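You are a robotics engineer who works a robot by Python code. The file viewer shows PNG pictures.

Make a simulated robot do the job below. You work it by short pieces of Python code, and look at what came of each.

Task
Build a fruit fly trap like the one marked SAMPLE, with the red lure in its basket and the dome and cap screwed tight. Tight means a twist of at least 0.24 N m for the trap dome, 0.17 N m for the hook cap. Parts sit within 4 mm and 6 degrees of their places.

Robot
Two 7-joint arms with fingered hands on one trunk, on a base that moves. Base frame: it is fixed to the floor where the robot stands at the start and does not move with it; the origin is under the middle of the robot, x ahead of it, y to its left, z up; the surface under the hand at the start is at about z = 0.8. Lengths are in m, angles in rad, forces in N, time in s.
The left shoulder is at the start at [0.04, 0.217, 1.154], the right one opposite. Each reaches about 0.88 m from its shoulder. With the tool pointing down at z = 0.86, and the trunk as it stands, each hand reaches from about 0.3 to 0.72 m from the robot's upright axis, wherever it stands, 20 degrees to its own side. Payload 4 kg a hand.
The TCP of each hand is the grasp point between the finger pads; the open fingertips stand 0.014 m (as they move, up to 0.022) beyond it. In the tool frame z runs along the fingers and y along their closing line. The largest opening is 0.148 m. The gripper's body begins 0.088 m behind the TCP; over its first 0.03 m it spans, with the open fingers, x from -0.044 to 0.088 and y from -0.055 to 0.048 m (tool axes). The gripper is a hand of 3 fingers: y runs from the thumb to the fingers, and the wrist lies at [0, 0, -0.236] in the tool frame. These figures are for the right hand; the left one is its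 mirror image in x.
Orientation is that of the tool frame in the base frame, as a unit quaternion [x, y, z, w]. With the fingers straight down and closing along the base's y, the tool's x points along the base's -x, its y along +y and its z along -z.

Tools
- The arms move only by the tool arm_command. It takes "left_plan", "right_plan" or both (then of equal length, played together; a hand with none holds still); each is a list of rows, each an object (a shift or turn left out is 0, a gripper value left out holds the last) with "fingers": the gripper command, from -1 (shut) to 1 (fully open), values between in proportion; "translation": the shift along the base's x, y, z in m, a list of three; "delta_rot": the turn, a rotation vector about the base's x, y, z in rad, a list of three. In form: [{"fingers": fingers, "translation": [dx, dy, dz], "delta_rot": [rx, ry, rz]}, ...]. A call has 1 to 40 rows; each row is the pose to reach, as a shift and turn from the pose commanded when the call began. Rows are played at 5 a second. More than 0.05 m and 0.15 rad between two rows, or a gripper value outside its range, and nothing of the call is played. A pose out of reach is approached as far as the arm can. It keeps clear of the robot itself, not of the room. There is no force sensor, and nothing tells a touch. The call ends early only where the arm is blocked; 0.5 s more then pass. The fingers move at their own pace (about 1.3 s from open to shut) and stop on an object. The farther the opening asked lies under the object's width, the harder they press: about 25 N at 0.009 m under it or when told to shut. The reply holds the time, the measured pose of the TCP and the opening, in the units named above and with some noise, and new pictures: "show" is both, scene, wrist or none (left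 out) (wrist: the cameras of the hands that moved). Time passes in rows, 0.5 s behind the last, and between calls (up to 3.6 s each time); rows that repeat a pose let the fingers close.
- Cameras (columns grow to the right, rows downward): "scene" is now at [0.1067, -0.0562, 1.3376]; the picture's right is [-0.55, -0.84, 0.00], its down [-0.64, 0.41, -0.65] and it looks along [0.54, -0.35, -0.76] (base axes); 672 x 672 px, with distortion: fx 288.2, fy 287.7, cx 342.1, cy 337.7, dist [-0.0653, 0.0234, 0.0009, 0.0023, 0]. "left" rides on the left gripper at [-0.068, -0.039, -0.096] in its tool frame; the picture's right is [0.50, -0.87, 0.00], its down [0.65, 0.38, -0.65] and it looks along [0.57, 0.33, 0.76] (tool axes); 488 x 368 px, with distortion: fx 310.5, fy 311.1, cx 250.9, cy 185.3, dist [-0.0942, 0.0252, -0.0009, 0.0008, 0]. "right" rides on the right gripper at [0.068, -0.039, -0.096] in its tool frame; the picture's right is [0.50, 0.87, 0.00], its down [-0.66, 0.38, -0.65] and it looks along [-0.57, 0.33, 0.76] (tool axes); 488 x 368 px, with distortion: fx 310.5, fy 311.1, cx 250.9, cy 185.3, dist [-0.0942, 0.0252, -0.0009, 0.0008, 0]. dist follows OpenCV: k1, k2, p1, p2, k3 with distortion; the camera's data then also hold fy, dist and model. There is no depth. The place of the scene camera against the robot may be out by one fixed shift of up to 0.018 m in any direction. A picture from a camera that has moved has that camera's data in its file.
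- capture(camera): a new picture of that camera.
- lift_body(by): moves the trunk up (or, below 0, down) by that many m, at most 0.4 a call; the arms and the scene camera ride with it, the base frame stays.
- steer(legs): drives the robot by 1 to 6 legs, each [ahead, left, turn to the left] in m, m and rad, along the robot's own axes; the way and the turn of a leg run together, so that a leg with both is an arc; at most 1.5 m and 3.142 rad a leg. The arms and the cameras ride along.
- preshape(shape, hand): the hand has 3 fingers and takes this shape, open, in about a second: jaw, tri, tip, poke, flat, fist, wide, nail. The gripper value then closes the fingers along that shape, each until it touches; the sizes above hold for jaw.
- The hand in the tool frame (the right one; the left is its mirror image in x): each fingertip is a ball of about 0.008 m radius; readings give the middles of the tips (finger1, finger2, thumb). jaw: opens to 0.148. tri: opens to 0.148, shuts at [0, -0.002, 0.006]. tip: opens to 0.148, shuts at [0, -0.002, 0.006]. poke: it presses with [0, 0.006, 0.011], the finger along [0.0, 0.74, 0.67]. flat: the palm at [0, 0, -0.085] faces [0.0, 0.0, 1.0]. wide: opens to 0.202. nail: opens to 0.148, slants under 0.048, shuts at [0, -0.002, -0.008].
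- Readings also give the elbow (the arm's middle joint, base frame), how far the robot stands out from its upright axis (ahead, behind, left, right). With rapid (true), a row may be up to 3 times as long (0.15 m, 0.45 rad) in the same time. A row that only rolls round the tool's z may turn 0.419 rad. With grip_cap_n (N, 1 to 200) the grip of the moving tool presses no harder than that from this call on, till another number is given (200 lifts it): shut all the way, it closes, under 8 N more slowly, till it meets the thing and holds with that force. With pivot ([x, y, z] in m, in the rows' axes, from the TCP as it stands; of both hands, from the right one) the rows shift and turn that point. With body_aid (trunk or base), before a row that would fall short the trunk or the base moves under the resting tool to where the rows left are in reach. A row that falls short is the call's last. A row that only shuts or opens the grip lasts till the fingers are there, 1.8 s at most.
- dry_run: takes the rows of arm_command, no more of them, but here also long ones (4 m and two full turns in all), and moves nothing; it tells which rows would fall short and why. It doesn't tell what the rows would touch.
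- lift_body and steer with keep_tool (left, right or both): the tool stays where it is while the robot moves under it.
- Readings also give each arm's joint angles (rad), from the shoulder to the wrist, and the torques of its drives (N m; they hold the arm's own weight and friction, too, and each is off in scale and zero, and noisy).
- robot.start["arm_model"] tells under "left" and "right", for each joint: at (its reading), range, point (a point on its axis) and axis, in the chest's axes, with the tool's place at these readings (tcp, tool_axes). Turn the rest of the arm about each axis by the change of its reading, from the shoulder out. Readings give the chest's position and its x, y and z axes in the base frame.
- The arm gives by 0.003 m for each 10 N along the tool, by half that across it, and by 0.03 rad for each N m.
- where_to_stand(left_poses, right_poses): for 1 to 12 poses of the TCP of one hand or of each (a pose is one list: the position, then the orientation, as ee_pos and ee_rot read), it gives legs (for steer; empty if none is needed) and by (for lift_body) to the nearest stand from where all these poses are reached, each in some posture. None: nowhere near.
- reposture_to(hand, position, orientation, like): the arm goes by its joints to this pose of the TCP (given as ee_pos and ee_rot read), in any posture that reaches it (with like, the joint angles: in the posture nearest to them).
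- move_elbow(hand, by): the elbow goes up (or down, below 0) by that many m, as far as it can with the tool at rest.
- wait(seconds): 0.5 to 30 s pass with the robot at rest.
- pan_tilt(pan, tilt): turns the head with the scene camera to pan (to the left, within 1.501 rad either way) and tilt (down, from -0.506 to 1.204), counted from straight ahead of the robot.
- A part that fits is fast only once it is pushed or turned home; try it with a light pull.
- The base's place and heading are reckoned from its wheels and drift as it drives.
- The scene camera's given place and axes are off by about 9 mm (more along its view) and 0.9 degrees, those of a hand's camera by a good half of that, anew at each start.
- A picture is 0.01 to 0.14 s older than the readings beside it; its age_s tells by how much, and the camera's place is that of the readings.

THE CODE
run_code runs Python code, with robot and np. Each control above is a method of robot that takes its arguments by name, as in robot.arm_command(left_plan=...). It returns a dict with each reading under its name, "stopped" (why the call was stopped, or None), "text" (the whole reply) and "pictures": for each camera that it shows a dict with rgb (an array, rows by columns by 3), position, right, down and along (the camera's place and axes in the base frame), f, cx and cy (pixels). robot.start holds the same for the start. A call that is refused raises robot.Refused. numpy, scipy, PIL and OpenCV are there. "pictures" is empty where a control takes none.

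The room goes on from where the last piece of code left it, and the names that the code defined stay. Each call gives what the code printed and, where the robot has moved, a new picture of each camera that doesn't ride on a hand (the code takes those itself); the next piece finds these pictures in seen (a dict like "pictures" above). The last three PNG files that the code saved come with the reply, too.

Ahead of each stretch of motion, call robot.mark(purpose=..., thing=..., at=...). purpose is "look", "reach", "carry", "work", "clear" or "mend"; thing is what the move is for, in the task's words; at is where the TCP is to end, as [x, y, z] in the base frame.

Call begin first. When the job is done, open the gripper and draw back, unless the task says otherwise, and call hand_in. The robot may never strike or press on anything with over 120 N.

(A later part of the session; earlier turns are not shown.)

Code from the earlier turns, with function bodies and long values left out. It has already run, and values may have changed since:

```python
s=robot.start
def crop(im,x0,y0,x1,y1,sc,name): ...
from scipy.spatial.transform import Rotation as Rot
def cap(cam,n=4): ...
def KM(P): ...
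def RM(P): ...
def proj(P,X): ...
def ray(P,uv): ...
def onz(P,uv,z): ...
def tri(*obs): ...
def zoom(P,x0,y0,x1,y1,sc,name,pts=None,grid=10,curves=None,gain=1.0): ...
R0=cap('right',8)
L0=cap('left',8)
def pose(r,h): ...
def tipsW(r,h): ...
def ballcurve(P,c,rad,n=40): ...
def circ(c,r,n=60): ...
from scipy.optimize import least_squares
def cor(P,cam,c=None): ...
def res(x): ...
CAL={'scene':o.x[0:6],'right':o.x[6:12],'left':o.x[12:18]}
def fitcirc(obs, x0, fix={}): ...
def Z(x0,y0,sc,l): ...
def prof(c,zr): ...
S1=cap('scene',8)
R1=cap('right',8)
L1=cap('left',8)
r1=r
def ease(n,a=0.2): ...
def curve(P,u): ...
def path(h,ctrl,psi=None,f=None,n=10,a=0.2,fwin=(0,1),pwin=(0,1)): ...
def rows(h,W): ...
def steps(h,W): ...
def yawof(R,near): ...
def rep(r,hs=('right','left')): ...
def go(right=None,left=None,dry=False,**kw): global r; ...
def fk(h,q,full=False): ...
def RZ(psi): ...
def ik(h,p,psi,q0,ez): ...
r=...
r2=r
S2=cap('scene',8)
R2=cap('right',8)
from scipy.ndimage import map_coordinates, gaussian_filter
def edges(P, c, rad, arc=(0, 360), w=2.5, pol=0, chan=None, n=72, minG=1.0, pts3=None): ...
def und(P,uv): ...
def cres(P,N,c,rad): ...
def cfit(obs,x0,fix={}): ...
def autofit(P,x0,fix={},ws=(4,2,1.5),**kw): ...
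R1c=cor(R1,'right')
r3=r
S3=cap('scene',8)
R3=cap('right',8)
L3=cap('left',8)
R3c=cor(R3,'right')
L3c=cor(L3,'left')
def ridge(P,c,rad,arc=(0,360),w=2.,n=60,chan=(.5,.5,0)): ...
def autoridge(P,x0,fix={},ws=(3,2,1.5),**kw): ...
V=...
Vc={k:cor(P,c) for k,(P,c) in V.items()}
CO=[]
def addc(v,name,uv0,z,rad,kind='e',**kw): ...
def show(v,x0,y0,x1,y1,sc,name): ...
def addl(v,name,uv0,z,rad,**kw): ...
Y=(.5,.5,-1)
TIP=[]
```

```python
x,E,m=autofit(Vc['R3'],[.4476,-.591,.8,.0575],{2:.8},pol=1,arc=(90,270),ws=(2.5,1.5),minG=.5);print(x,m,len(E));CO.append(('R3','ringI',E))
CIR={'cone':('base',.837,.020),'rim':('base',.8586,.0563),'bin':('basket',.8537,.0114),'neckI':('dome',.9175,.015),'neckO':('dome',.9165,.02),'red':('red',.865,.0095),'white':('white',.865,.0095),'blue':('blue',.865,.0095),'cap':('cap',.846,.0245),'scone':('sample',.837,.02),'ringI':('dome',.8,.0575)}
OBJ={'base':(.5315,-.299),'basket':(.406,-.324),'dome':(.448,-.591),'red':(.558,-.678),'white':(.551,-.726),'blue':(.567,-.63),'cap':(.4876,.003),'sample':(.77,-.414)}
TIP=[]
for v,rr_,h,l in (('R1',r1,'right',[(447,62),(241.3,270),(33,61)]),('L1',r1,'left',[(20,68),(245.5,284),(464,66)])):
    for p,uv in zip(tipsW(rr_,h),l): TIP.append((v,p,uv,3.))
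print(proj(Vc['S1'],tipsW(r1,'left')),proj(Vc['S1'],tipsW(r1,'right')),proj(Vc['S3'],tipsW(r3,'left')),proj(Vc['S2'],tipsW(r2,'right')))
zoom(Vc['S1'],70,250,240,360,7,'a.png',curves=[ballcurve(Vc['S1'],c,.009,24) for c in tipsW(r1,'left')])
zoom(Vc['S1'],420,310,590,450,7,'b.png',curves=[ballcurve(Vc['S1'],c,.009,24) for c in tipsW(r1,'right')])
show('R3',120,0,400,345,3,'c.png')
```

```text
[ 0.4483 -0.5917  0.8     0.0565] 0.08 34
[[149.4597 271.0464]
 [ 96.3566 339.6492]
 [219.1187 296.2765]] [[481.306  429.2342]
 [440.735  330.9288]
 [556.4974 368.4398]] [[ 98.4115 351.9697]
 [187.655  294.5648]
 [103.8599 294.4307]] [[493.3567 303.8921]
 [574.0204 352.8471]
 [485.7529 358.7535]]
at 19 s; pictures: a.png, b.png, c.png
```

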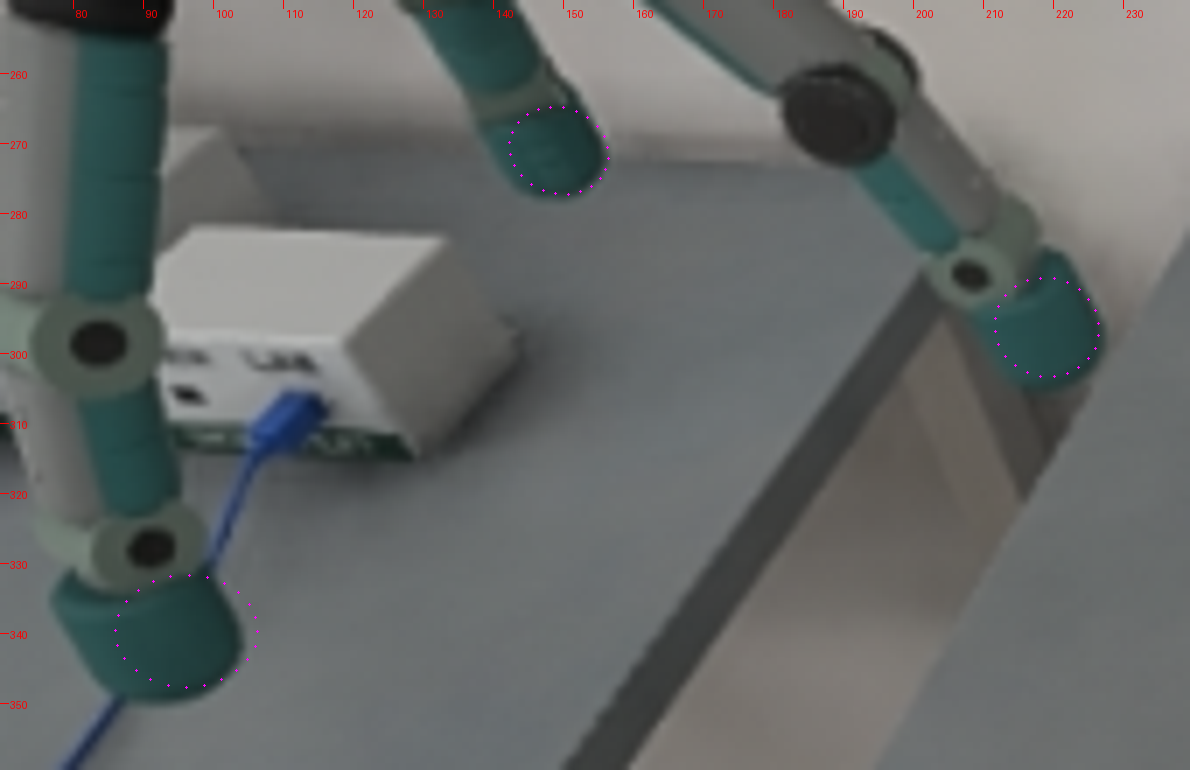

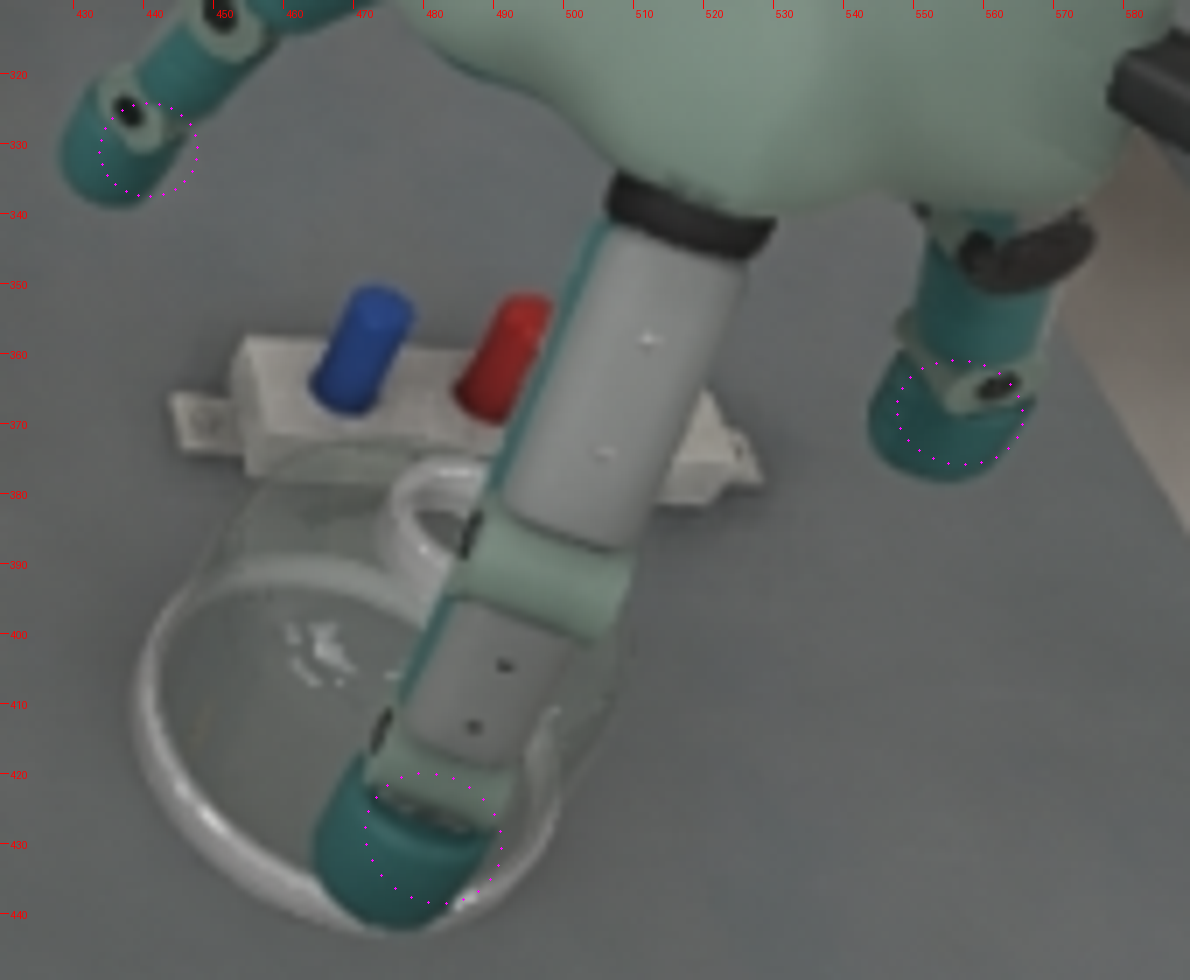

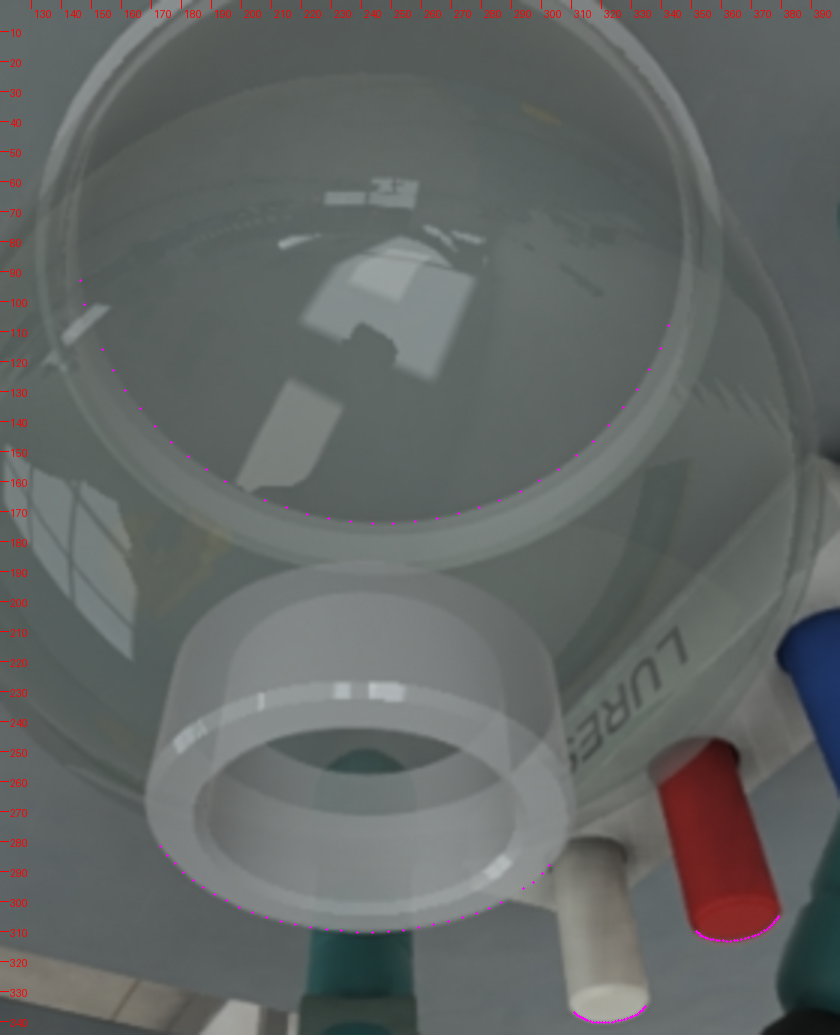

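```python
CO.append(('R3','neckI',np.array(Z(160,150,5,[(400,463),(300,472),(245,486),(180,525),(500,475),(570,498),(630,545),(146,620),(657,620)]))))
CO.append(('R3','neckO',np.array(Z(160,150,5,[(400,386),(300,394),(200,422),(500,393),(600,422),(43,580),(759,590)]))))
for p,uv in zip(tipsW(r1,'left'),[(148.8,271),(93.5,341),(219,297.3)]):TIP.append(('S1',p,uv,1.2))
for p,uv in zip(tipsW(r1,'right'),[(475,432),(435.5,331.8),(554,369.5)]):TIP.append(('S1',p,uv,1.2))
PRI={'ringI':(2,.8,.01)}
def BA(verbose=True):
    global CAL,Vc,OBJ,CIR
    vs=list(V);on=list(OBJ);cn=list(CIR);NN=[(v,n,und(V[v][0],E)) for v,n,E in CO]
    x0=np.r_[CAL['scene'],CAL['right'],CAL['left'],np.zeros(6*len(vs)),np.ravel([OBJ[k] for k in on]),np.ravel([CIR[k][1:] for k in cn])]
    def unpack(x):
        C={'scene':x[:6],'right':x[6:12],'left':x[12:18]};i=18;D=x[i:i+6*len(vs)].reshape(-1,6);i+=6*len(vs)
        O=dict(zip(on,x[i:i+2*len(on)].reshape(-1,2)));i+=2*len(on);K=dict(zip(cn,x[i:].reshape(-1,2)))
        W={v:cor(V[v][0],V[v][1],C[V[v][1]]+d) for v,d in zip(vs,D)};return C,D,O,K,W
    def f(x,parts=False):
        C,D,O,K,W=unpack(x);R=[]
        for v,n,N in NN:
            e=cres(W[v],N,np.r_[O[CIR[n][0]],K[n][0]],K[n][1]);e=np.sign(e)*np.sqrt(2*.3**2*(np.sqrt(1+(e/.3)**2)-1)+1e-12)
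            R.append(e/(.2*np.sqrt(max(1,len(N)/6))))
        if parts:return [(v,n,round(float(np.median(np.abs(cres(W[v],N,np.r_[O[CIR[n][0]],K[n][0]],K[n][1])))),2)) for v,n,N in NN]
        for v,p,uv,sg in TIP:R.append((proj(W[v],p)[0]-uv)/sg)
        R+=[x[:3]/.015,x[3:6]/.012,x[6:9]/.004,x[9:12]/.007,x[12:15]/.004,x[15:18]/.007,D[:,:3].ravel()/.0003,D[:,3:].ravel()/.0012]
        R.append([(K['red'][0]-K['white'][0])/.0005,(K['red'][0]-K['blue'][0])/.0005,(K['red'][1]-K['white'][1])/.0001,(K['red'][1]-K['blue'][1])/.0001,(K['red'][1]-.0095)/.001,(K['cone'][0]-K['scone'][0])/.0005,(K['cap'][1]-.0245)/.0005,(K['ringI'][0]-.8)/.003,(K['neckI'][0]-K['neckO'][0])/.001])
        return np.concatenate(R)
    o=least_squares(f,x0,x_scale=1e-3);C,D,O,K,W=unpack(o.x);sd=np.sqrt(np.diag(np.linalg.inv(o.jac.T@o.jac)))
    CAL=C;Vc=W;OBJ={k:tuple(v) for k,v in O.items()};CIR={k:(CIR[k][0],)+tuple(K[k]) for k in cn}
    if verbose:
        print('chi2',2*o.cost);print(o.x[:18].reshape(3,6));print(sd[:18].reshape(3,6));print({k:np.round(v,4) for k,v in O.items()});print({k:np.round(v,4) for k,v in K.items()});print(f(o.x,True));print(dict(zip(vs,np.round(D*1e3,1))))
BA()
```

```text
chi2 246.95392949661516
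[[ 0.0085 -0.0127 -0.0186  0.0079 -0.0023 -0.0018]
 [ 0.004   0.0043 -0.003   0.0077  0.0094 -0.0068]
 [ 0.0026 -0.0014  0.0059  0.0069  0.0014 -0.0015]]
[[0.001  0.001  0.0007 0.002  0.0018 0.0016]
 [0.0004 0.0006 0.0006 0.0014 0.0014 0.0014]
 [0.0009 0.0008 0.0007 0.0023 0.0026 0.0019]]
{'base': array([ 0.53  , -0.2965]), 'basket': array([ 0.4048, -0.3222]), 'dome': array([ 0.4493, -0.5917]), 'red': array([ 0.5645, -0.6804]), 'white': array([ 0.5573, -0.7301]), 'blue': array([ 0.5712, -0.6306]), 'cap': array([0.4891, 0.0068]), 'sample': array([ 0.7696, -0.4098])}
{'cone': array([0.8366, 0.0202]), 'rim': array([0.8595, 0.0562]), 'bin': array([0.8536, 0.0114]), 'neckI': array([0.9183, 0.0151]), 'neckO': array([0.9183, 0.0208]), 'red': array([0.8647, 0.0099]), 'white': array([0.8648, 0.0099]), 'blue': array([0.8648, 0.01  ]), 'cap': array([0.8411, 0.0248]), 'scone': array([0.8363, 0.0201]), 'ringI': array([0.7952, 0.0597])}
[('R1', 'cone', 0.09), ('L3', 'cone', 0.08), ('S2', 'cone', 0.06), ('R1', 'rim', 0.11), ('L3', 'rim', 0.17), ('S2', 'rim', 0.14), ('R1', 'bin', 0.14), ('L3', 'bin', 0.17), ('S2', 'bin', 0.14), ('R2', 'neckI', 0.27), ('R1', 'neckI', 0.12), ('R2', 'neckO', 0.16), ('R3', 'neckO', 0.34), ('R2', 'red', 0.1), ('R3', 'red', 0.23), ('R2', 'white', 0.07), ('R3', 'white', 0.19), ('R2', 'blue', 0.09), ('R1', 'blue', 0.03), ('S2', 'white', 0.13), ('S1', 'blue', 0.06), ('S2', 'neckO', 0.15), ('L3', 'cap', 0.1), ('L1', 'cap', 0.17), ('R1', 'scone', 0.05), ('S2', 'scone', 0.08), ('L3', 'scone', 0.06), ('R3', 'ringI', 0.07), ('R3', 'neckI', 0.31), ('R3', 'neckO', 0.27)]
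{'R1': array([-0.2,  0. ,  0.2, -0.8, -0.2,  0.1]), 'R2': array([ 0.1,  0.1,  0.1, -0.3,  1. , -0.5]), 'R3': array([ 0.1, -0.1, -0.3,  1.3, -0.6,  0.2]), 'L1': array([-0.1, -0. ,  0.1, -0.1, -0.3,  0.1]), 'L3': array([ 0.1,  0. , -0. ,  0.3,  0.3, -0.2]), 'S1': array([-0. , -0.1, -0.1,  0.6, -0.1,  0.1]), 'S2': array([ 0. ,  0.1,  0.1, -0.5,  0.1, -0.1]), 'S3': array([ 0., -0.,  0.,  0.,  0.,  0.])}
at 19 s; pictures: none, as the robot has not moved
```

```python
for v,p,uv,sg in TIP: print(v,np.round(proj(Vc[v],p)[0]-uv,1))
for nm,P,rr_,h in (('R0',R0,s,'right'),('R1',R1,r1,'right'),('R2',R2,r2,'right'),('R3',R3,r3,'right'),('L1',L1,r1,'left'),('L3',L3,r3,'left')):
    p,R=pose(rr_,h);print(nm,R.T@(P['position']-p),R.T@P['along'],R.T@P['right'])
for v,n,E in CO:
    if v in('R3','R2'):
        e=cres(Vc[v],und(V[v][0],E),np.r_[OBJ[CIR[n][0]],CIR[n][1]],CIR[n][2]);print(v,n,np.round(e[::max(1,len(e)//12)],1))
for i in range(3):print(robot.capture(camera='right')['pictures']['right']['position'],robot.capture(camera='right')['pictures']['right']['along'])
```

```text
R1 [-8.8  3.8]
R1 [-1.3  0.5]
R1 [4.9 2. ]
L1 [-1.1 -2.5]
L1 [-1.7 -0.2]
L1 [-2.7  1.6]
S1 [-1.3  0.1]
S1 [ 0.1 -1.2]
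S1 [-2.8 -0.5]
S1 [ 1.  -0.9]
S1 [2.  0.4]
S1 [-1.3  0.9]
R0 [ 0.068  -0.0386 -0.0982] [-0.5672  0.3268  0.7558] [0.5    0.866  0.0008]
R1 [ 0.0678 -0.0384 -0.0967] [-0.5669  0.3258  0.7567] [0.5005 0.8658 0.0022]
R2 [ 0.0671 -0.039  -0.0967] [-0.5665  0.3261  0.7567] [0.4998 0.8662 0.0009]
R3 [ 0.0668 -0.0388 -0.0966] [-0.5655  0.327   0.7571] [0.5018 0.8651 0.0011]
L1 [-0.065  -0.0392 -0.0958] [0.5636 0.3274 0.7583] [ 0.5013 -0.8653  0.001 ]
L3 [-0.0677 -0.0381 -0.0937] [0.5666 0.3275 0.756 ] [ 0.5012 -0.8654 -0.0008]
R2 neckI [ 0.2  0.2  0.1  0.8  1.3  1.1  0.2 -0.2  0.2  0.4  0.3  0.2  0.2  0.3]
R2 neckO [ 0.2 -0.1  0.  -0.3 -0.4  0.5 -0.   0.1  0.2  0.1  0.2  0.1]
R3 neckO [-0.3 -0.4 -0.1  0.1  0.3  0.4  0.3  0.6  0.8  0.6  0.3  0.2  0.2 -0.1 -0.2 -1. ]
R2 red [ 0.5  0.2  0.1  0.  -0.1 -0.  -0.1 -0.1 -0.2 -0.2 -0.1  0.   0.1  0.1  0.1  0.1  0.3]
R3 red [-0.3 -0.3 -0.2 -0.1 -0.   0.2  0.2  0.2  0.2  0.2  0.2  0.1 -0.  -0.3 -0.5 -0.5]
R2 white [ 0.5  0.4  0.2 -0.   0.  -0.1 -0.1  0.   0.   0.1  0.  -0.1 -0.1 -0.1 -0.  -0.1  0.1]
R3 white [-0.5 -0.6 -0.4 -0.3 -0.2  0.1  0.3  0.3  0.2  0.1  0.1  0.   0.1 -0.  -0.1 -0.3]
R2 blue [ 0.3  0.2  0.1  0.1  0.1  0.1 -0.  -0.1 -0.  -0.1 -0.  -0.1 -0.1 -0.1  0.1  0.2  0.3]
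R3 ringI [-0.1 -0.1  0.1 -0.  -0.1 -0.  -0.1  0.1  0.1 -0.  -0.1  0.  -0.1 -0.  -0.   0.1  0.1]
R3 neckI [-0.3 -0.2  0.4  0.3 -0.1  0.3 -0.4 -0.9 -1.1]
R3 neckO [ 0.3 -0.  -0.6  0.8  0.6 -0.1 -0.3]
[ 0.4239 -0.5169  0.9645] [ 0.1945 -0.6248 -0.7561]
[ 0.4239 -0.5169  0.9645] [ 0.1945 -0.6248 -0.7561]
[ 0.4239 -0.5169  0.9645] [ 0.1945 -0.6248 -0.7561]
at 19 s; pictures: none, as the robot has not moved
```

```python
for h,P in (('right',R0),('left',L0)):
    print(h,s['pictures'][h]['position'],P['position'],s['pictures'][h]['along'],P['along'])
for P,rr_ in ((S1,r1),(S2,r2),(S3,r3)):print(P['position'],P['along'],P['position']-np.array(rr_['chest position']))
print(r1['pictures']['scene']['position'],seen['scene']['position'])
Lx=robot.capture(camera='left')['pictures']['left'];print(Lx['position'],L3['position'])
print(robot.capture(camera='left')['text'])
for rr_ in (s,r1,r2,r3):
    for h in('right','left'):
        r_=r;r=rr_;P,T=fk(h,rr_[h+'_joint angles']);r=r_;print(h,np.round((P-pose(rr_,h)[0])*1e3,1),np.round(Rot.from_matrix(T@pose(rr_,h)[1].T).as_rotvec()*1e3,1))
```

```text
right [ 0.2766 -0.5189  1.1992] [ 0.2766 -0.5189  1.1992] [ 0.5657  0.3283 -0.7563] [ 0.5657  0.3283 -0.7563]
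left [ 0.5148 -0.111   1.2435] [ 0.5148 -0.111   1.2435] [-0.5659  0.3283 -0.7563] [-0.5659  0.3283 -0.7563]
[ 0.1515 -0.2926  1.3441] [ 0.6935 -0.037  -0.7196] [ 0.1231 -0.0049  0.1899]
[ 0.1522 -0.2933  1.342 ] [ 0.6931 -0.0365 -0.7199] [ 0.1232 -0.0051  0.1901]
[ 0.1522 -0.293   1.3432] [ 0.6931 -0.0367 -0.7199] [ 0.1232 -0.0049  0.1902]
[ 0.1515 -0.2926  1.3441] [ 0.1522 -0.293   1.3432]
[0.4516 0.0719 1.1949] [0.4516 0.0719 1.1949]
taken
right [-2.3  3.7  4.2] [-3.2 -6.   0.6]
left [-3.4  3.3  2.2] [-3.8 -4.9 -1.1]
right [-4.6  2.6  2.4] [-2.5 -3.9  0.3]
left [-5.8  1.4  1.9] [-3.2 -5.7  0.2]
right [-4.1  2.1  3.4] [-0.7 -4.8  0.5]
left [-5.4  1.7  1.6] [-2.2 -6.  -0.1]
right [-2.6  1.2  4. ] [-1.3 -2.6  1.7]
left [-4.5  1.9  0.7] [-2.7 -4.9  2.5]
at 19 s; pictures: none, as the robot has not moved
```

```python
NOM={'right':(np.array([.068,-.039,-.096]),np.array([[.5,.866,0],[-.655,.378,-.654],[-.5664,.327,.7565]])),'left':(np.array([-.068,-.039,-.096]),np.array([[.5,-.866,0],[.655,.378,-.654],[.5664,.327,.7565]]))}
def toolcam(P,h):
    Q=dict(P);Q['position']=NOM[h][0];Q['right'],Q['down'],Q['along']=NOM[h][1];return Q
def eecam(P,rr_,h):
    p,R=pose(rr_,h);Q=dict(P);Q['position']=p+R@NOM[h][0];Q['right'],Q['down'],Q['along']=NOM[h][1]@R.T;return Q
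TT=[('right',np.array(p),uv) for p,uv in zip(r1['right_fingertips'],[(447,62),(241.3,270),(33,61)])]+[('left',np.array(p),uv) for p,uv in zip(r1['left_fingertips'],[(20,68),(245.5,284),(464,66)])]
TIP=[t for t in TIP if t[0][0]=='S'];TC={'right':toolcam(R1,'right'),'left':toolcam(L1,'left')}
def BA(verbose=True,sp=.0003,sa=.0012,st=3.):
    global CAL,Vc,OBJ,CIR,DD
    vs=list(V);on=list(OBJ);cn=list(CIR);NN=[(v,n,und(V[v][0],E)) for v,n,E in CO]
    x0=np.r_[CAL['scene'],CAL['right'],CAL['left'],np.zeros(6*len(vs)),np.ravel([OBJ[k] for k in on]),np.ravel([CIR[k][1:] for k in cn])]
    SP=np.array([[.0002 if V[v][1]=='scene' else sp]*3+[.0004 if V[v][1]=='scene' else sa]*3 for v in vs])
    def unpack(x):
        C={'scene':x[:6],'right':x[6:12],'left':x[12:18]};i=18;D=x[i:i+6*len(vs)].reshape(-1,6);i+=6*len(vs)
        O=dict(zip(on,x[i:i+2*len(on)].reshape(-1,2)));i+=2*len(on);K=dict(zip(cn,x[i:].reshape(-1,2)))
        W={v:cor(V[v][0],V[v][1],C[V[v][1]]+d) for v,d in zip(vs,D)};return C,D,O,K,W
    def f(x,parts=False):
        C,D,O,K,W=unpack(x);R=[]
        for v,n,N in NN:
            e=cres(W[v],N,np.r_[O[CIR[n][0]],K[n][0]],K[n][1]);e=np.sign(e)*np.sqrt(2*.3**2*(np.sqrt(1+(e/.3)**2)-1)+1e-12)
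            R.append(e/((.4 if v=='R3' and 'neck' in n else .2)*np.sqrt(max(1,len(N)/6))))
        n1=len(R)
        for v,p,uv,sg in TIP:R.append((proj(W[v],p)[0]-uv)/sg)
        for h,p,uv in TT:R.append((proj(cor(TC[h],h,C[h]),p)[0]-uv)/st)
        n2=len(R)
        R+=[x[:3]/.015,x[3:6]/.012,x[6:9]/.004,x[9:12]/.007,x[12:15]/.004,x[15:18]/.007,(D/SP).ravel()]
        n3=len(R)
        R.append(np.array([(K['red'][0]-K['white'][0])/.0005,(K['red'][0]-K['blue'][0])/.0005,(K['red'][1]-K['white'][1])/.0001,(K['red'][1]-K['blue'][1])/.0001,(K['red'][1]-.0095)/.001,(K['cone'][0]-K['scone'][0])/.0005,(K['cap'][1]-.0245)/.0005,(K['ringI'][0]-.8)/.003,(K['neckI'][0]-K['neckO'][0])/.001]))
        if parts:return [round(float(np.sum(np.concatenate(a)**2)),1) for a in (R[:n1],R[n1:n2],R[n2:n3],R[n3:])]
        return np.concatenate(R)
    o=least_squares(f,x0,x_scale=1e-3);C,D,O,K,W=unpack(o.x);sd=np.sqrt(np.diag(np.linalg.inv(o.jac.T@o.jac)))
    CAL=C;Vc=W;OBJ={k:tuple(v) for k,v in O.items()};CIR={k:(CIR[k][0],)+tuple(K[k]) for k in cn};DD=dict(zip(vs,D))
    if verbose:
        print('chi2',2*o.cost,f(o.x,True));print(o.x[:18].reshape(3,6));print('sd',sd[6:18]);print({k:np.round(v,4).tolist() for k,v in O.items()});print({k:np.round(v,4).tolist() for k,v in K.items()});print({v:np.round(RM(V[v][0]).T@d[:3]*1e3,1).tolist() for v,d in zip(vs,D) if v[0]!='S'})
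RD={'R1':r1,'R2':r2,'R3':r3,'L1':r1,'L3':r3};Vraw=dict(V)
print('given cam poses');BA();BA(sp=.0012)
V={k:((eecam(P,RD[k],c),c) if c!='scene' else (P,c)) for k,(P,c) in Vraw.items()}
print({k:np.round((V[k][0]['position']-Vraw[k][0]['position'])*1e3,1).tolist() for k in RD})
print('ee poses');BA()
```

```text
given cam poses
chi2 201.43594088123626 [146.8, 35.0, 18.0, 1.6]
[[ 0.0086 -0.0125 -0.0183  0.0086 -0.0016 -0.0016]
 [ 0.0036  0.0045 -0.0031  0.0058  0.0095 -0.0065]
 [ 0.0033 -0.0003  0.0065  0.0068 -0.0017 -0.0016]]
sd [0.0004 0.0006 0.0006 0.0016 0.0014 0.0014 0.0008 0.0008 0.0007 0.0023 0.0025 0.0019]
{'base': [0.5295, -0.2971], 'basket': [0.4045, -0.3227], 'dome': [0.4489, -0.5916], 'red': [0.5636, -0.68], 'white': [0.5564, -0.7294], 'blue': [0.5704, -0.6303], 'cap': [0.4889, 0.0064], 'sample': [0.7681, -0.4102]}
{'cone': [0.8382, 0.0202], 'rim': [0.861, 0.0561], 'bin': [0.8551, 0.0113], 'neckI': [0.9193, 0.0152], 'neckO': [0.9191, 0.0207], 'red': [0.8661, 0.0099], 'white': [0.8663, 0.0098], 'blue': [0.8661, 0.0099], 'cap': [0.8459, 0.0245], 'scone': [0.838, 0.0201], 'ringI': [0.798, 0.0589]}
{'R1': [-0.2, -0.1, 0.0], 'R2': [0.1, -0.0, -0.1], 'R3': [-0.0, 0.2, 0.2], 'L1': [0.1, 0.0, -0.0], 'L3': [-0.0, 0.1, 0.1]}
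chi2 190.759629814516 [143.4, 23.4, 22.7, 1.4]
[[ 0.0088 -0.0126 -0.0187  0.0084 -0.0021 -0.0013]
 [ 0.0032  0.0048 -0.0019  0.0053  0.0098 -0.0065]
 [ 0.0035 -0.0002  0.0069  0.0069 -0.0019 -0.0014]]
sd [0.0006 0.0007 0.0008 0.0019 0.0018 0.0017 0.0008 0.0008 0.0008 0.0025 0.0029 0.0024]
{'base': [0.5297, -0.2968], 'basket': [0.4046, -0.3225], 'dome': [0.4486, -0.5914], 'red': [0.5629, -0.6793], 'white': [0.5556, -0.7285], 'blue': [0.5695, -0.6298], 'cap': [0.4894, 0.0069], 'sample': [0.7686, -0.4099]}
{'cone': [0.8378, 0.0202], 'rim': [0.8607, 0.0562], 'bin': [0.8547, 0.0114], 'neckI': [0.9196, 0.0152], 'neckO': [0.9195, 0.0206], 'red': [0.8668, 0.0098], 'white': [0.8671, 0.0098], 'blue': [0.8669, 0.0099], 'cap': [0.8443, 0.0246], 'scone': [0.8376, 0.0201], 'ringI': [0.7986, 0.0588]}
{'R1': [-1.3, -0.5, 0.4], 'R2': [0.4, 0.7, -0.1], 'R3': [-0.2, 1.4, 1.2], 'L1': [1.0, 0.3, -0.2], 'L3': [0.0, 1.2, 0.6]}
{'R1': [-0.2, -0.6, -0.7], 'R2': [0.8, 0.5, -0.7], 'R3': [0.0, 1.2, -0.6], 'L1': [3.0, 0.2, 0.1], 'L3': [0.2, 0.9, 2.3]}
ee poses
chi2 192.1185737554209 [142.9, 28.0, 18.5, 2.7]
[[ 0.0088 -0.0124 -0.0184  0.0091 -0.0023 -0.0011]
 [ 0.0038  0.0052 -0.003   0.0059  0.0083 -0.0078]
 [ 0.0034 -0.0003  0.0073  0.0083 -0.0011  0.0008]]
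sd [0.0004 0.0006 0.0006 0.0016 0.0014 0.0014 0.0008 0.0007 0.0007 0.0023 0.0025 0.0019]
{'base': [0.5301, -0.2967], 'basket': [0.405, -0.3224], 'dome': [0.4493, -0.5916], 'red': [0.5639, -0.6798], 'white': [0.5566, -0.7291], 'blue': [0.5707, -0.6302], 'cap': [0.49, 0.0068], 'sample': [0.7693, -0.4099]}
{'cone': [0.8378, 0.0202], 'rim': [0.8607, 0.0562], 'bin': [0.8548, 0.0114], 'neckI': [0.9188, 0.0152], 'neckO': [0.9187, 0.0207], 'red': [0.8659, 0.0098], 'white': [0.8662, 0.0098], 'blue': [0.8659, 0.0099], 'cap': [0.8425, 0.0248], 'scone': [0.8375, 0.0201], 'ringI': [0.7971, 0.0591]}
{'R1': [-0.2, -0.0, 0.1], 'R2': [0.0, 0.1, -0.1], 'R3': [0.1, -0.0, 0.2], 'L1': [0.0, 0.0, -0.0], 'L3': [0.0, 0.1, -0.0]}
at 19 s; pictures: none, as the robot has not moved
```

```python
robot.mark(purpose='reach',thing='trap dome',at=[0.4486,-0.5914,0.868])
pc=np.array([.4488,-.5915,.868])
go([(pc,4.5,.7),(pc,4.5,.35),(pc,4.5,.35)]);r4=r
def tipcirc(r,h):
    T=np.array(r[h+'_fingertips']);A=np.c_[2*T[:,:2],np.ones(3)];x=np.linalg.solve(A,(T[:,:2]**2).sum(1));return x[:2],np.sqrt(x[2]+x[0]**2+x[1]**2),T[:,2]
print(tipcirc(r,'right'))
R4=cap('right',6);L4=cap('left',6)
zoom(R4,0,0,488,368,2,'a.png',grid=20)
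```

```text
t 20.9 stopped None base [0.0259, -0.29, 0.001] chest [0.0289, -0.2879, 1.153]
right p [ 0.4485 -0.59    0.8682] err mm [-0.3  1.5  0.2] psi 4.504 err 0.004 z [-0.0028  0.0003 -1.    ] w 0.1066
   q [1.639, 1.037, -1.826, 2.047, -2.129, 1.655, -2.421] tau [12.68, 0.78, 5.45, 0.88, -0.22, -0.05, -0.24] elbow [0.272, -0.8035, 1.1608]
   tips [[0.0527, 0.0302, 0.0064], [-0.0527, 0.0286, 0.0057], [-0.0009, -0.0646, 0.0069]]
(array([ 0.0005, -0.0028]), np.float64(0.06178285257830502), array([0.0064, 0.0057, 0.0069]))
at 21 s; pictures: scene, a.png
```

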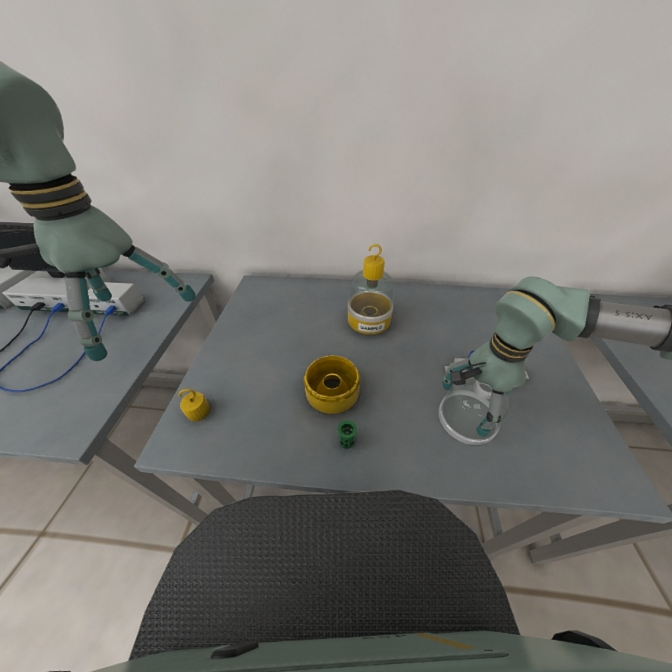

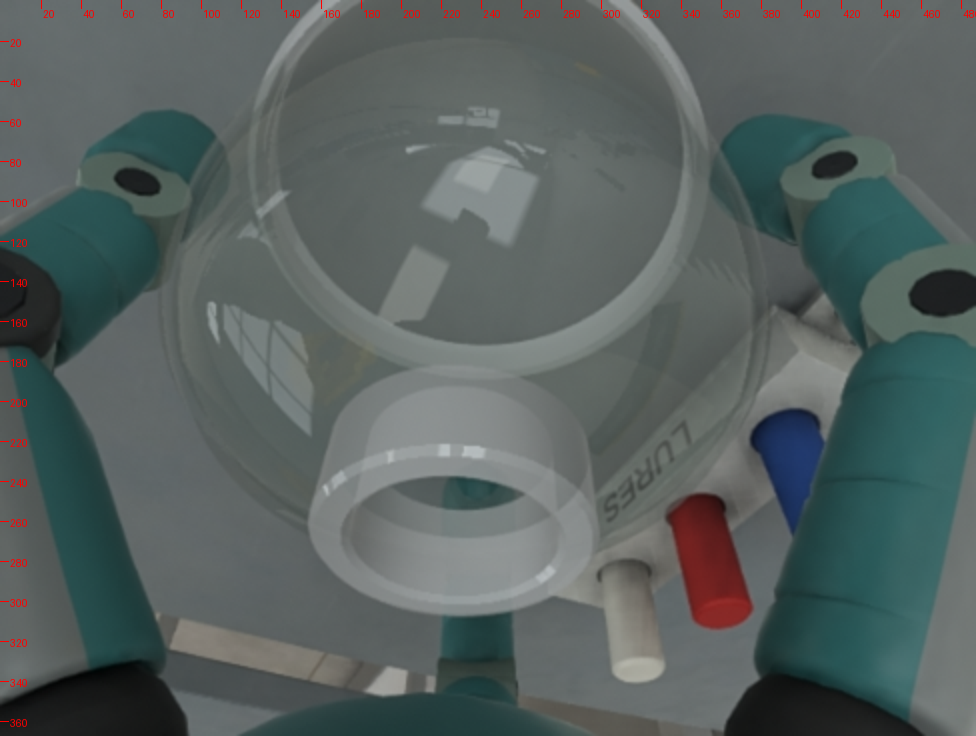

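```python
def tcp_for(xy,z,psi,off): 
    o=RZ(psi)@np.r_[off,0];return np.array([xy[0]-o[0],xy[1]-o[1],z])
offD=tipcirc(r,'right')[0]
B=np.array([.530,-.2968]);pe=tcp_for(B,.944,5.1,offD)
WR=path('right',[[.4488,-.5915,.96],[.45,-.56,.99],[pe[0],pe[1]-.02,.98],pe],psi=5.1,n=18,a=.25,pwin=(.15,1))
for w in WR[::2]:print(w[0],np.linalg.norm(w[0][:2]-B).round(3))
go(WR+[(pe,3.1,.35),(pe,1.1,.35),(pe,-.5,.35)],dry=True)
```

```text
[ 0.4488 -0.5915  0.871 ] 0.306
[ 0.449  -0.5902  0.8932] 0.304
[ 0.4514 -0.5784  0.9285] 0.292
[ 0.46   -0.5459  0.9552] 0.259
[ 0.4755 -0.4924  0.9695] 0.203
[ 0.4961 -0.4243  0.9728] 0.132
[ 0.5172 -0.355   0.9665] 0.06
[ 0.5304 -0.3087  0.9538] 0.012
[ 0.5328 -0.2969  0.9452] 0.003
right (np.float64(0.03728232525414618), np.float64(2.0))
every row is in reach
right fingertips at the last pose, as now bent (base frame): [[0.5, -0.245, 0.938], [0.593, -0.296, 0.938], [0.502, -0.352, 0.937]]
at 21 s; pictures: scene
```

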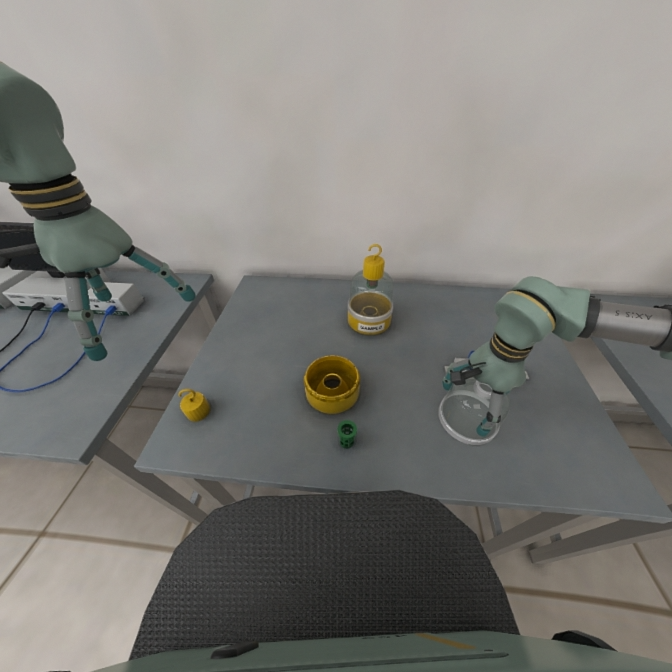

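```python
robot.mark(purpose='carry',thing='trap dome',at=[float(pe[0]),float(pe[1]),0.922])
go(WR+[WR[-1]]);r5=r
print(tipcirc(r,'right'))
S5=cap('scene',8);R5=cap('right',8);L5=cap('left',8)
zoom(R5,60,0,420,330,3,'a.png',grid=20);zoom(L5,120,150,280,368,5,'b.png');zoom(S5,280,300,390,430,8,'c.png')
```

```text
t 25.6 stopped None base [0.0259, -0.2901, 0.001] chest [0.0304, -0.2855, 1.1536]
right p [ 0.532  -0.2958  0.9433] err mm [-0.8  0.4 -0.7] psi 5.099 err -0.001 z [-0.0022 -0.0033 -1.    ] w 0.0988
   q [1.745, 0.213, -1.744, 1.529, -1.929, 1.738, -2.777] tau [17.91, 2.01, 5.87, 0.1, -0.02, 0.1, -0.15] elbow [0.4219, -0.5552, 1.2122]
   tips [[0.0504, 0.029, 0.0058], [-0.0498, 0.0296, 0.0061], [0.0001, -0.0581, 0.0057]]
(array([ 0.0001, -0.    ]), np.float64(0.058060018107229654), array([0.0058, 0.0061, 0.0057]))
at 26 s; pictures: scene, a.png, b.png, c.png
```

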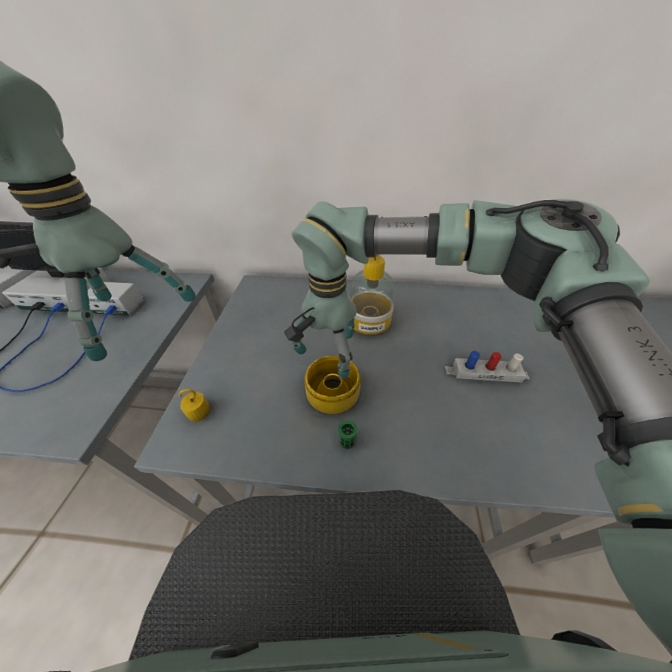

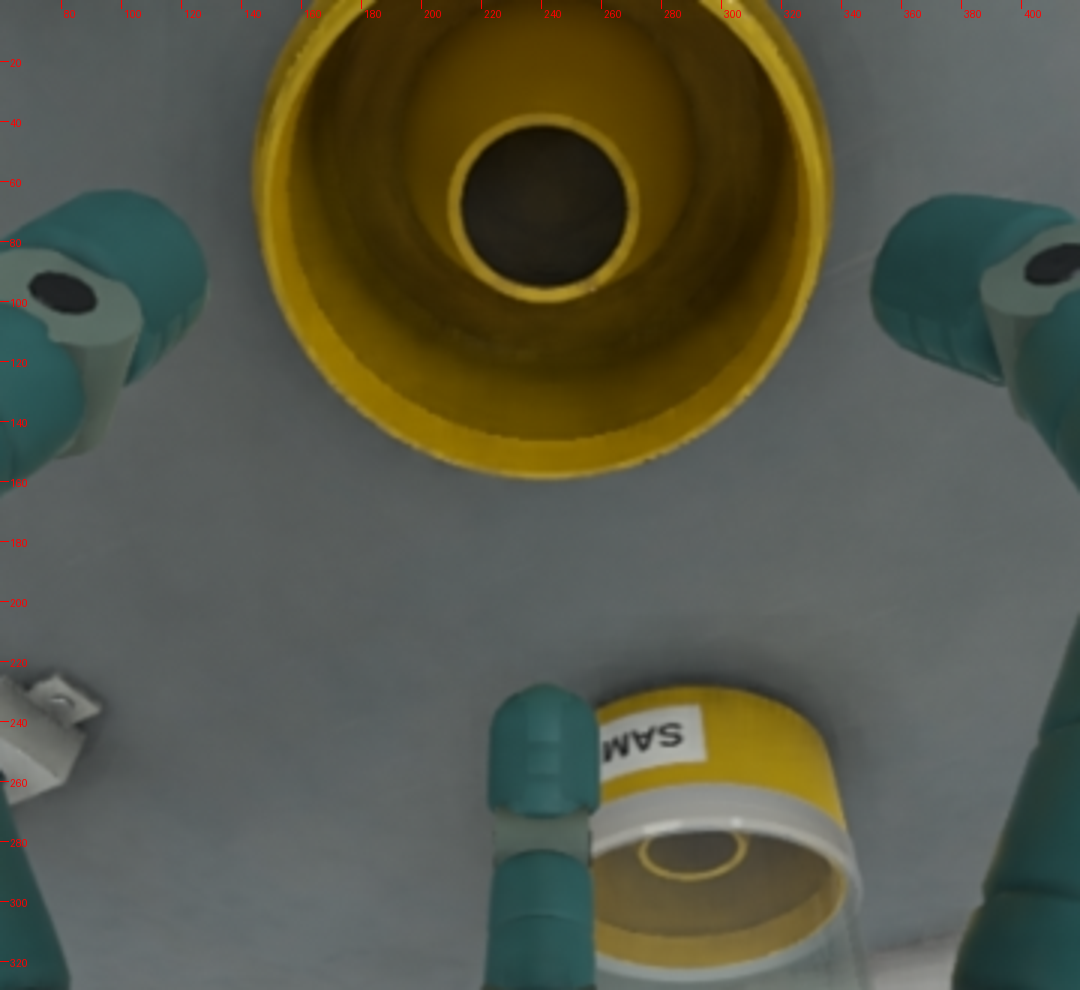

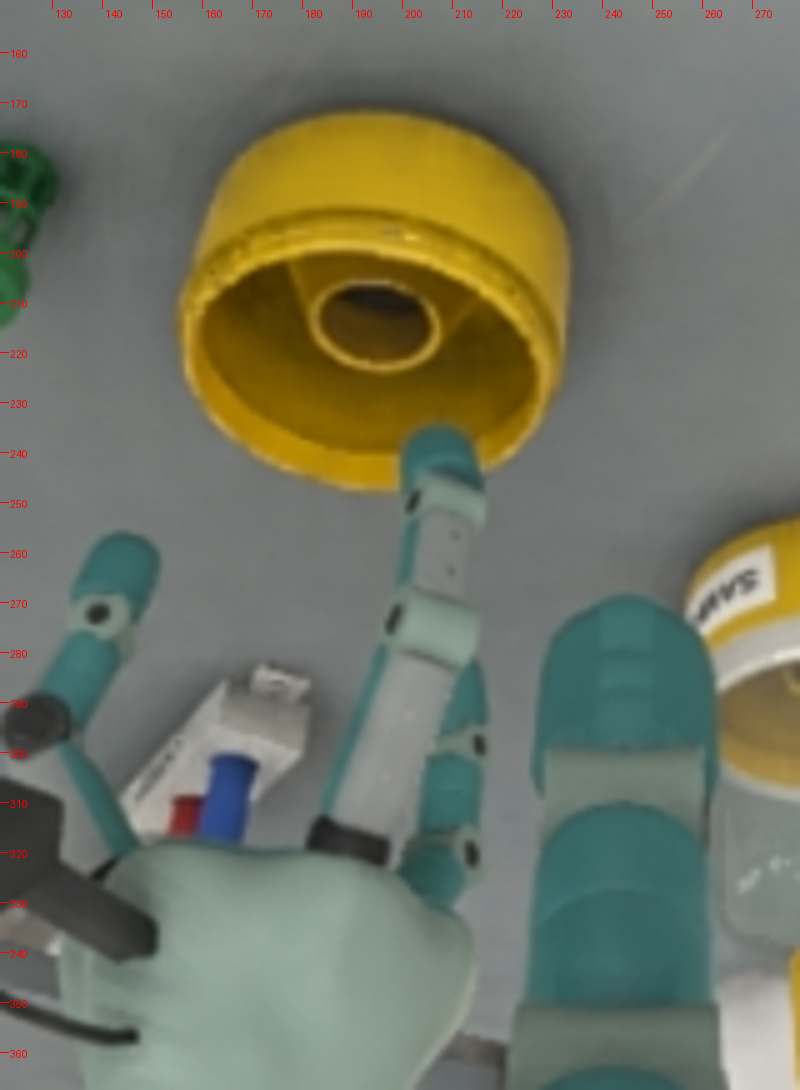

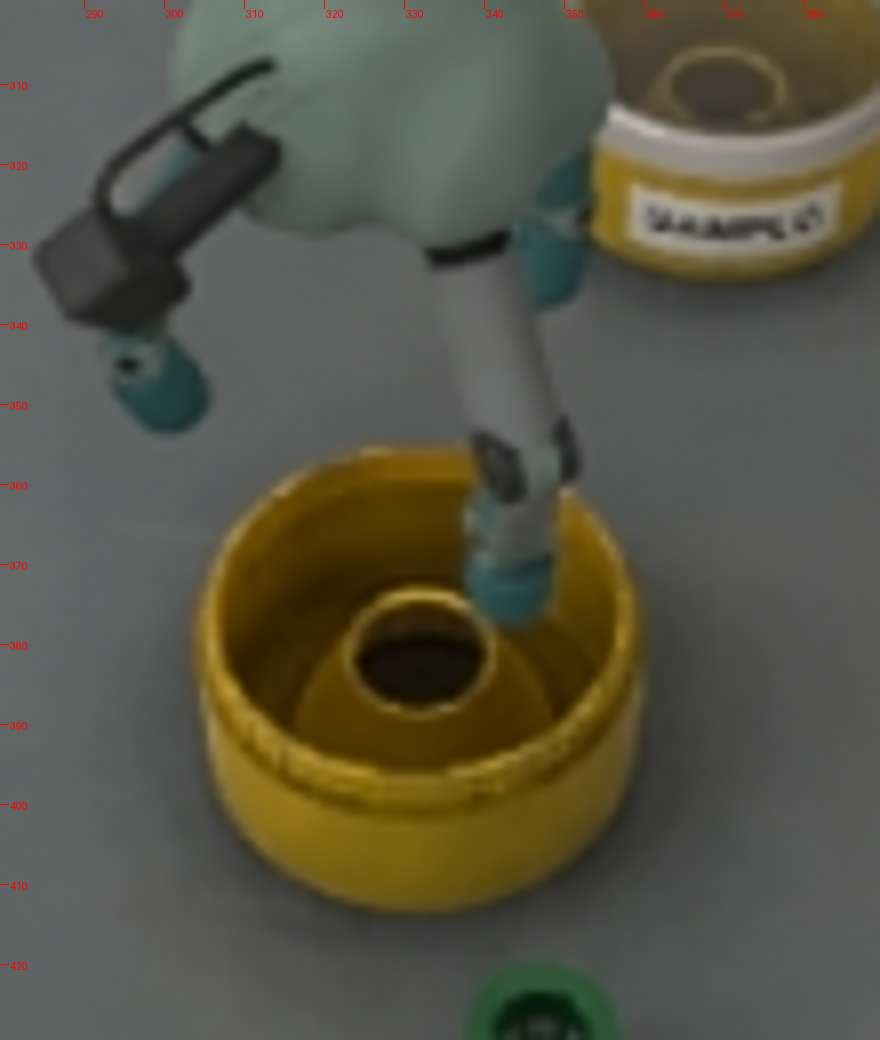

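```python
zoom(S5,0,180,672,672,2,'a.png',grid=40,gain=1.3);zoom(L5,0,0,488,368,3,'b.png',grid=40);zoom(R5,0,0,488,368,3,'c.png',grid=40,gain=1.2)
print(r['text'])
```

```text
time: 25.6
left_ee_pos: [0.4864, 0.003, 1.0998]
left_ee_rot: [0.956, -0.294, -0.002, 0.002]
left_gripper_width: 0.1478
left_shape: jaw
left_fingertips: [[-0.0715, 0.0409, 0.0064], [0.0707, 0.041, 0.0062], [-0.0001, -0.0816, 0.0053]]
left_joint angles: [2.018, 0.897, -1.611, 1.765, -2.063, 2.285, 1.049]
left_joint torques: [14.15, -3.98, 5.84, -2.45, -0.01, 0.03, -0.05]
left_elbow: [0.2919, 0.1939, 1.2634]
right_ee_pos: [0.532, -0.2958, 0.9433]
right_ee_rot: [0.558, 0.83, -0.002, 0.0]
right_gripper_width: 0.0988
right_shape: jaw
right_fingertips: [[0.0504, 0.029, 0.0058], [-0.0498, 0.0296, 0.0061], [0.0001, -0.0581, 0.0057]]
right_joint angles: [1.745, 0.213, -1.744, 1.529, -1.929, 1.738, -2.777]
right_joint torques: [17.91, 2.01, 5.87, 0.1, -0.02, 0.1, -0.15]
right_elbow: [0.4219, -0.5552, 1.2122]
right joints allow a turn about the tool's z of: [6.283, -0.175]
trunk travel left (down, up): [-0.325, 0.18]
robot x, y, heading: [0.0259, -0.2901, 0.001]
stands out: [0.579, 0.276, 0.554, 0.329]
chest position: [0.0304, -0.2855, 1.1536]
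chest axes: [[1.0, -0.0025, -0.0047], [0.0025, 1.0, -0.0013], [0.0047, 0.0012, 1.0]]
head pan, tilt: [-0.051, 0.799]
at 26 s; pictures: a.png, b.png, c.png
```

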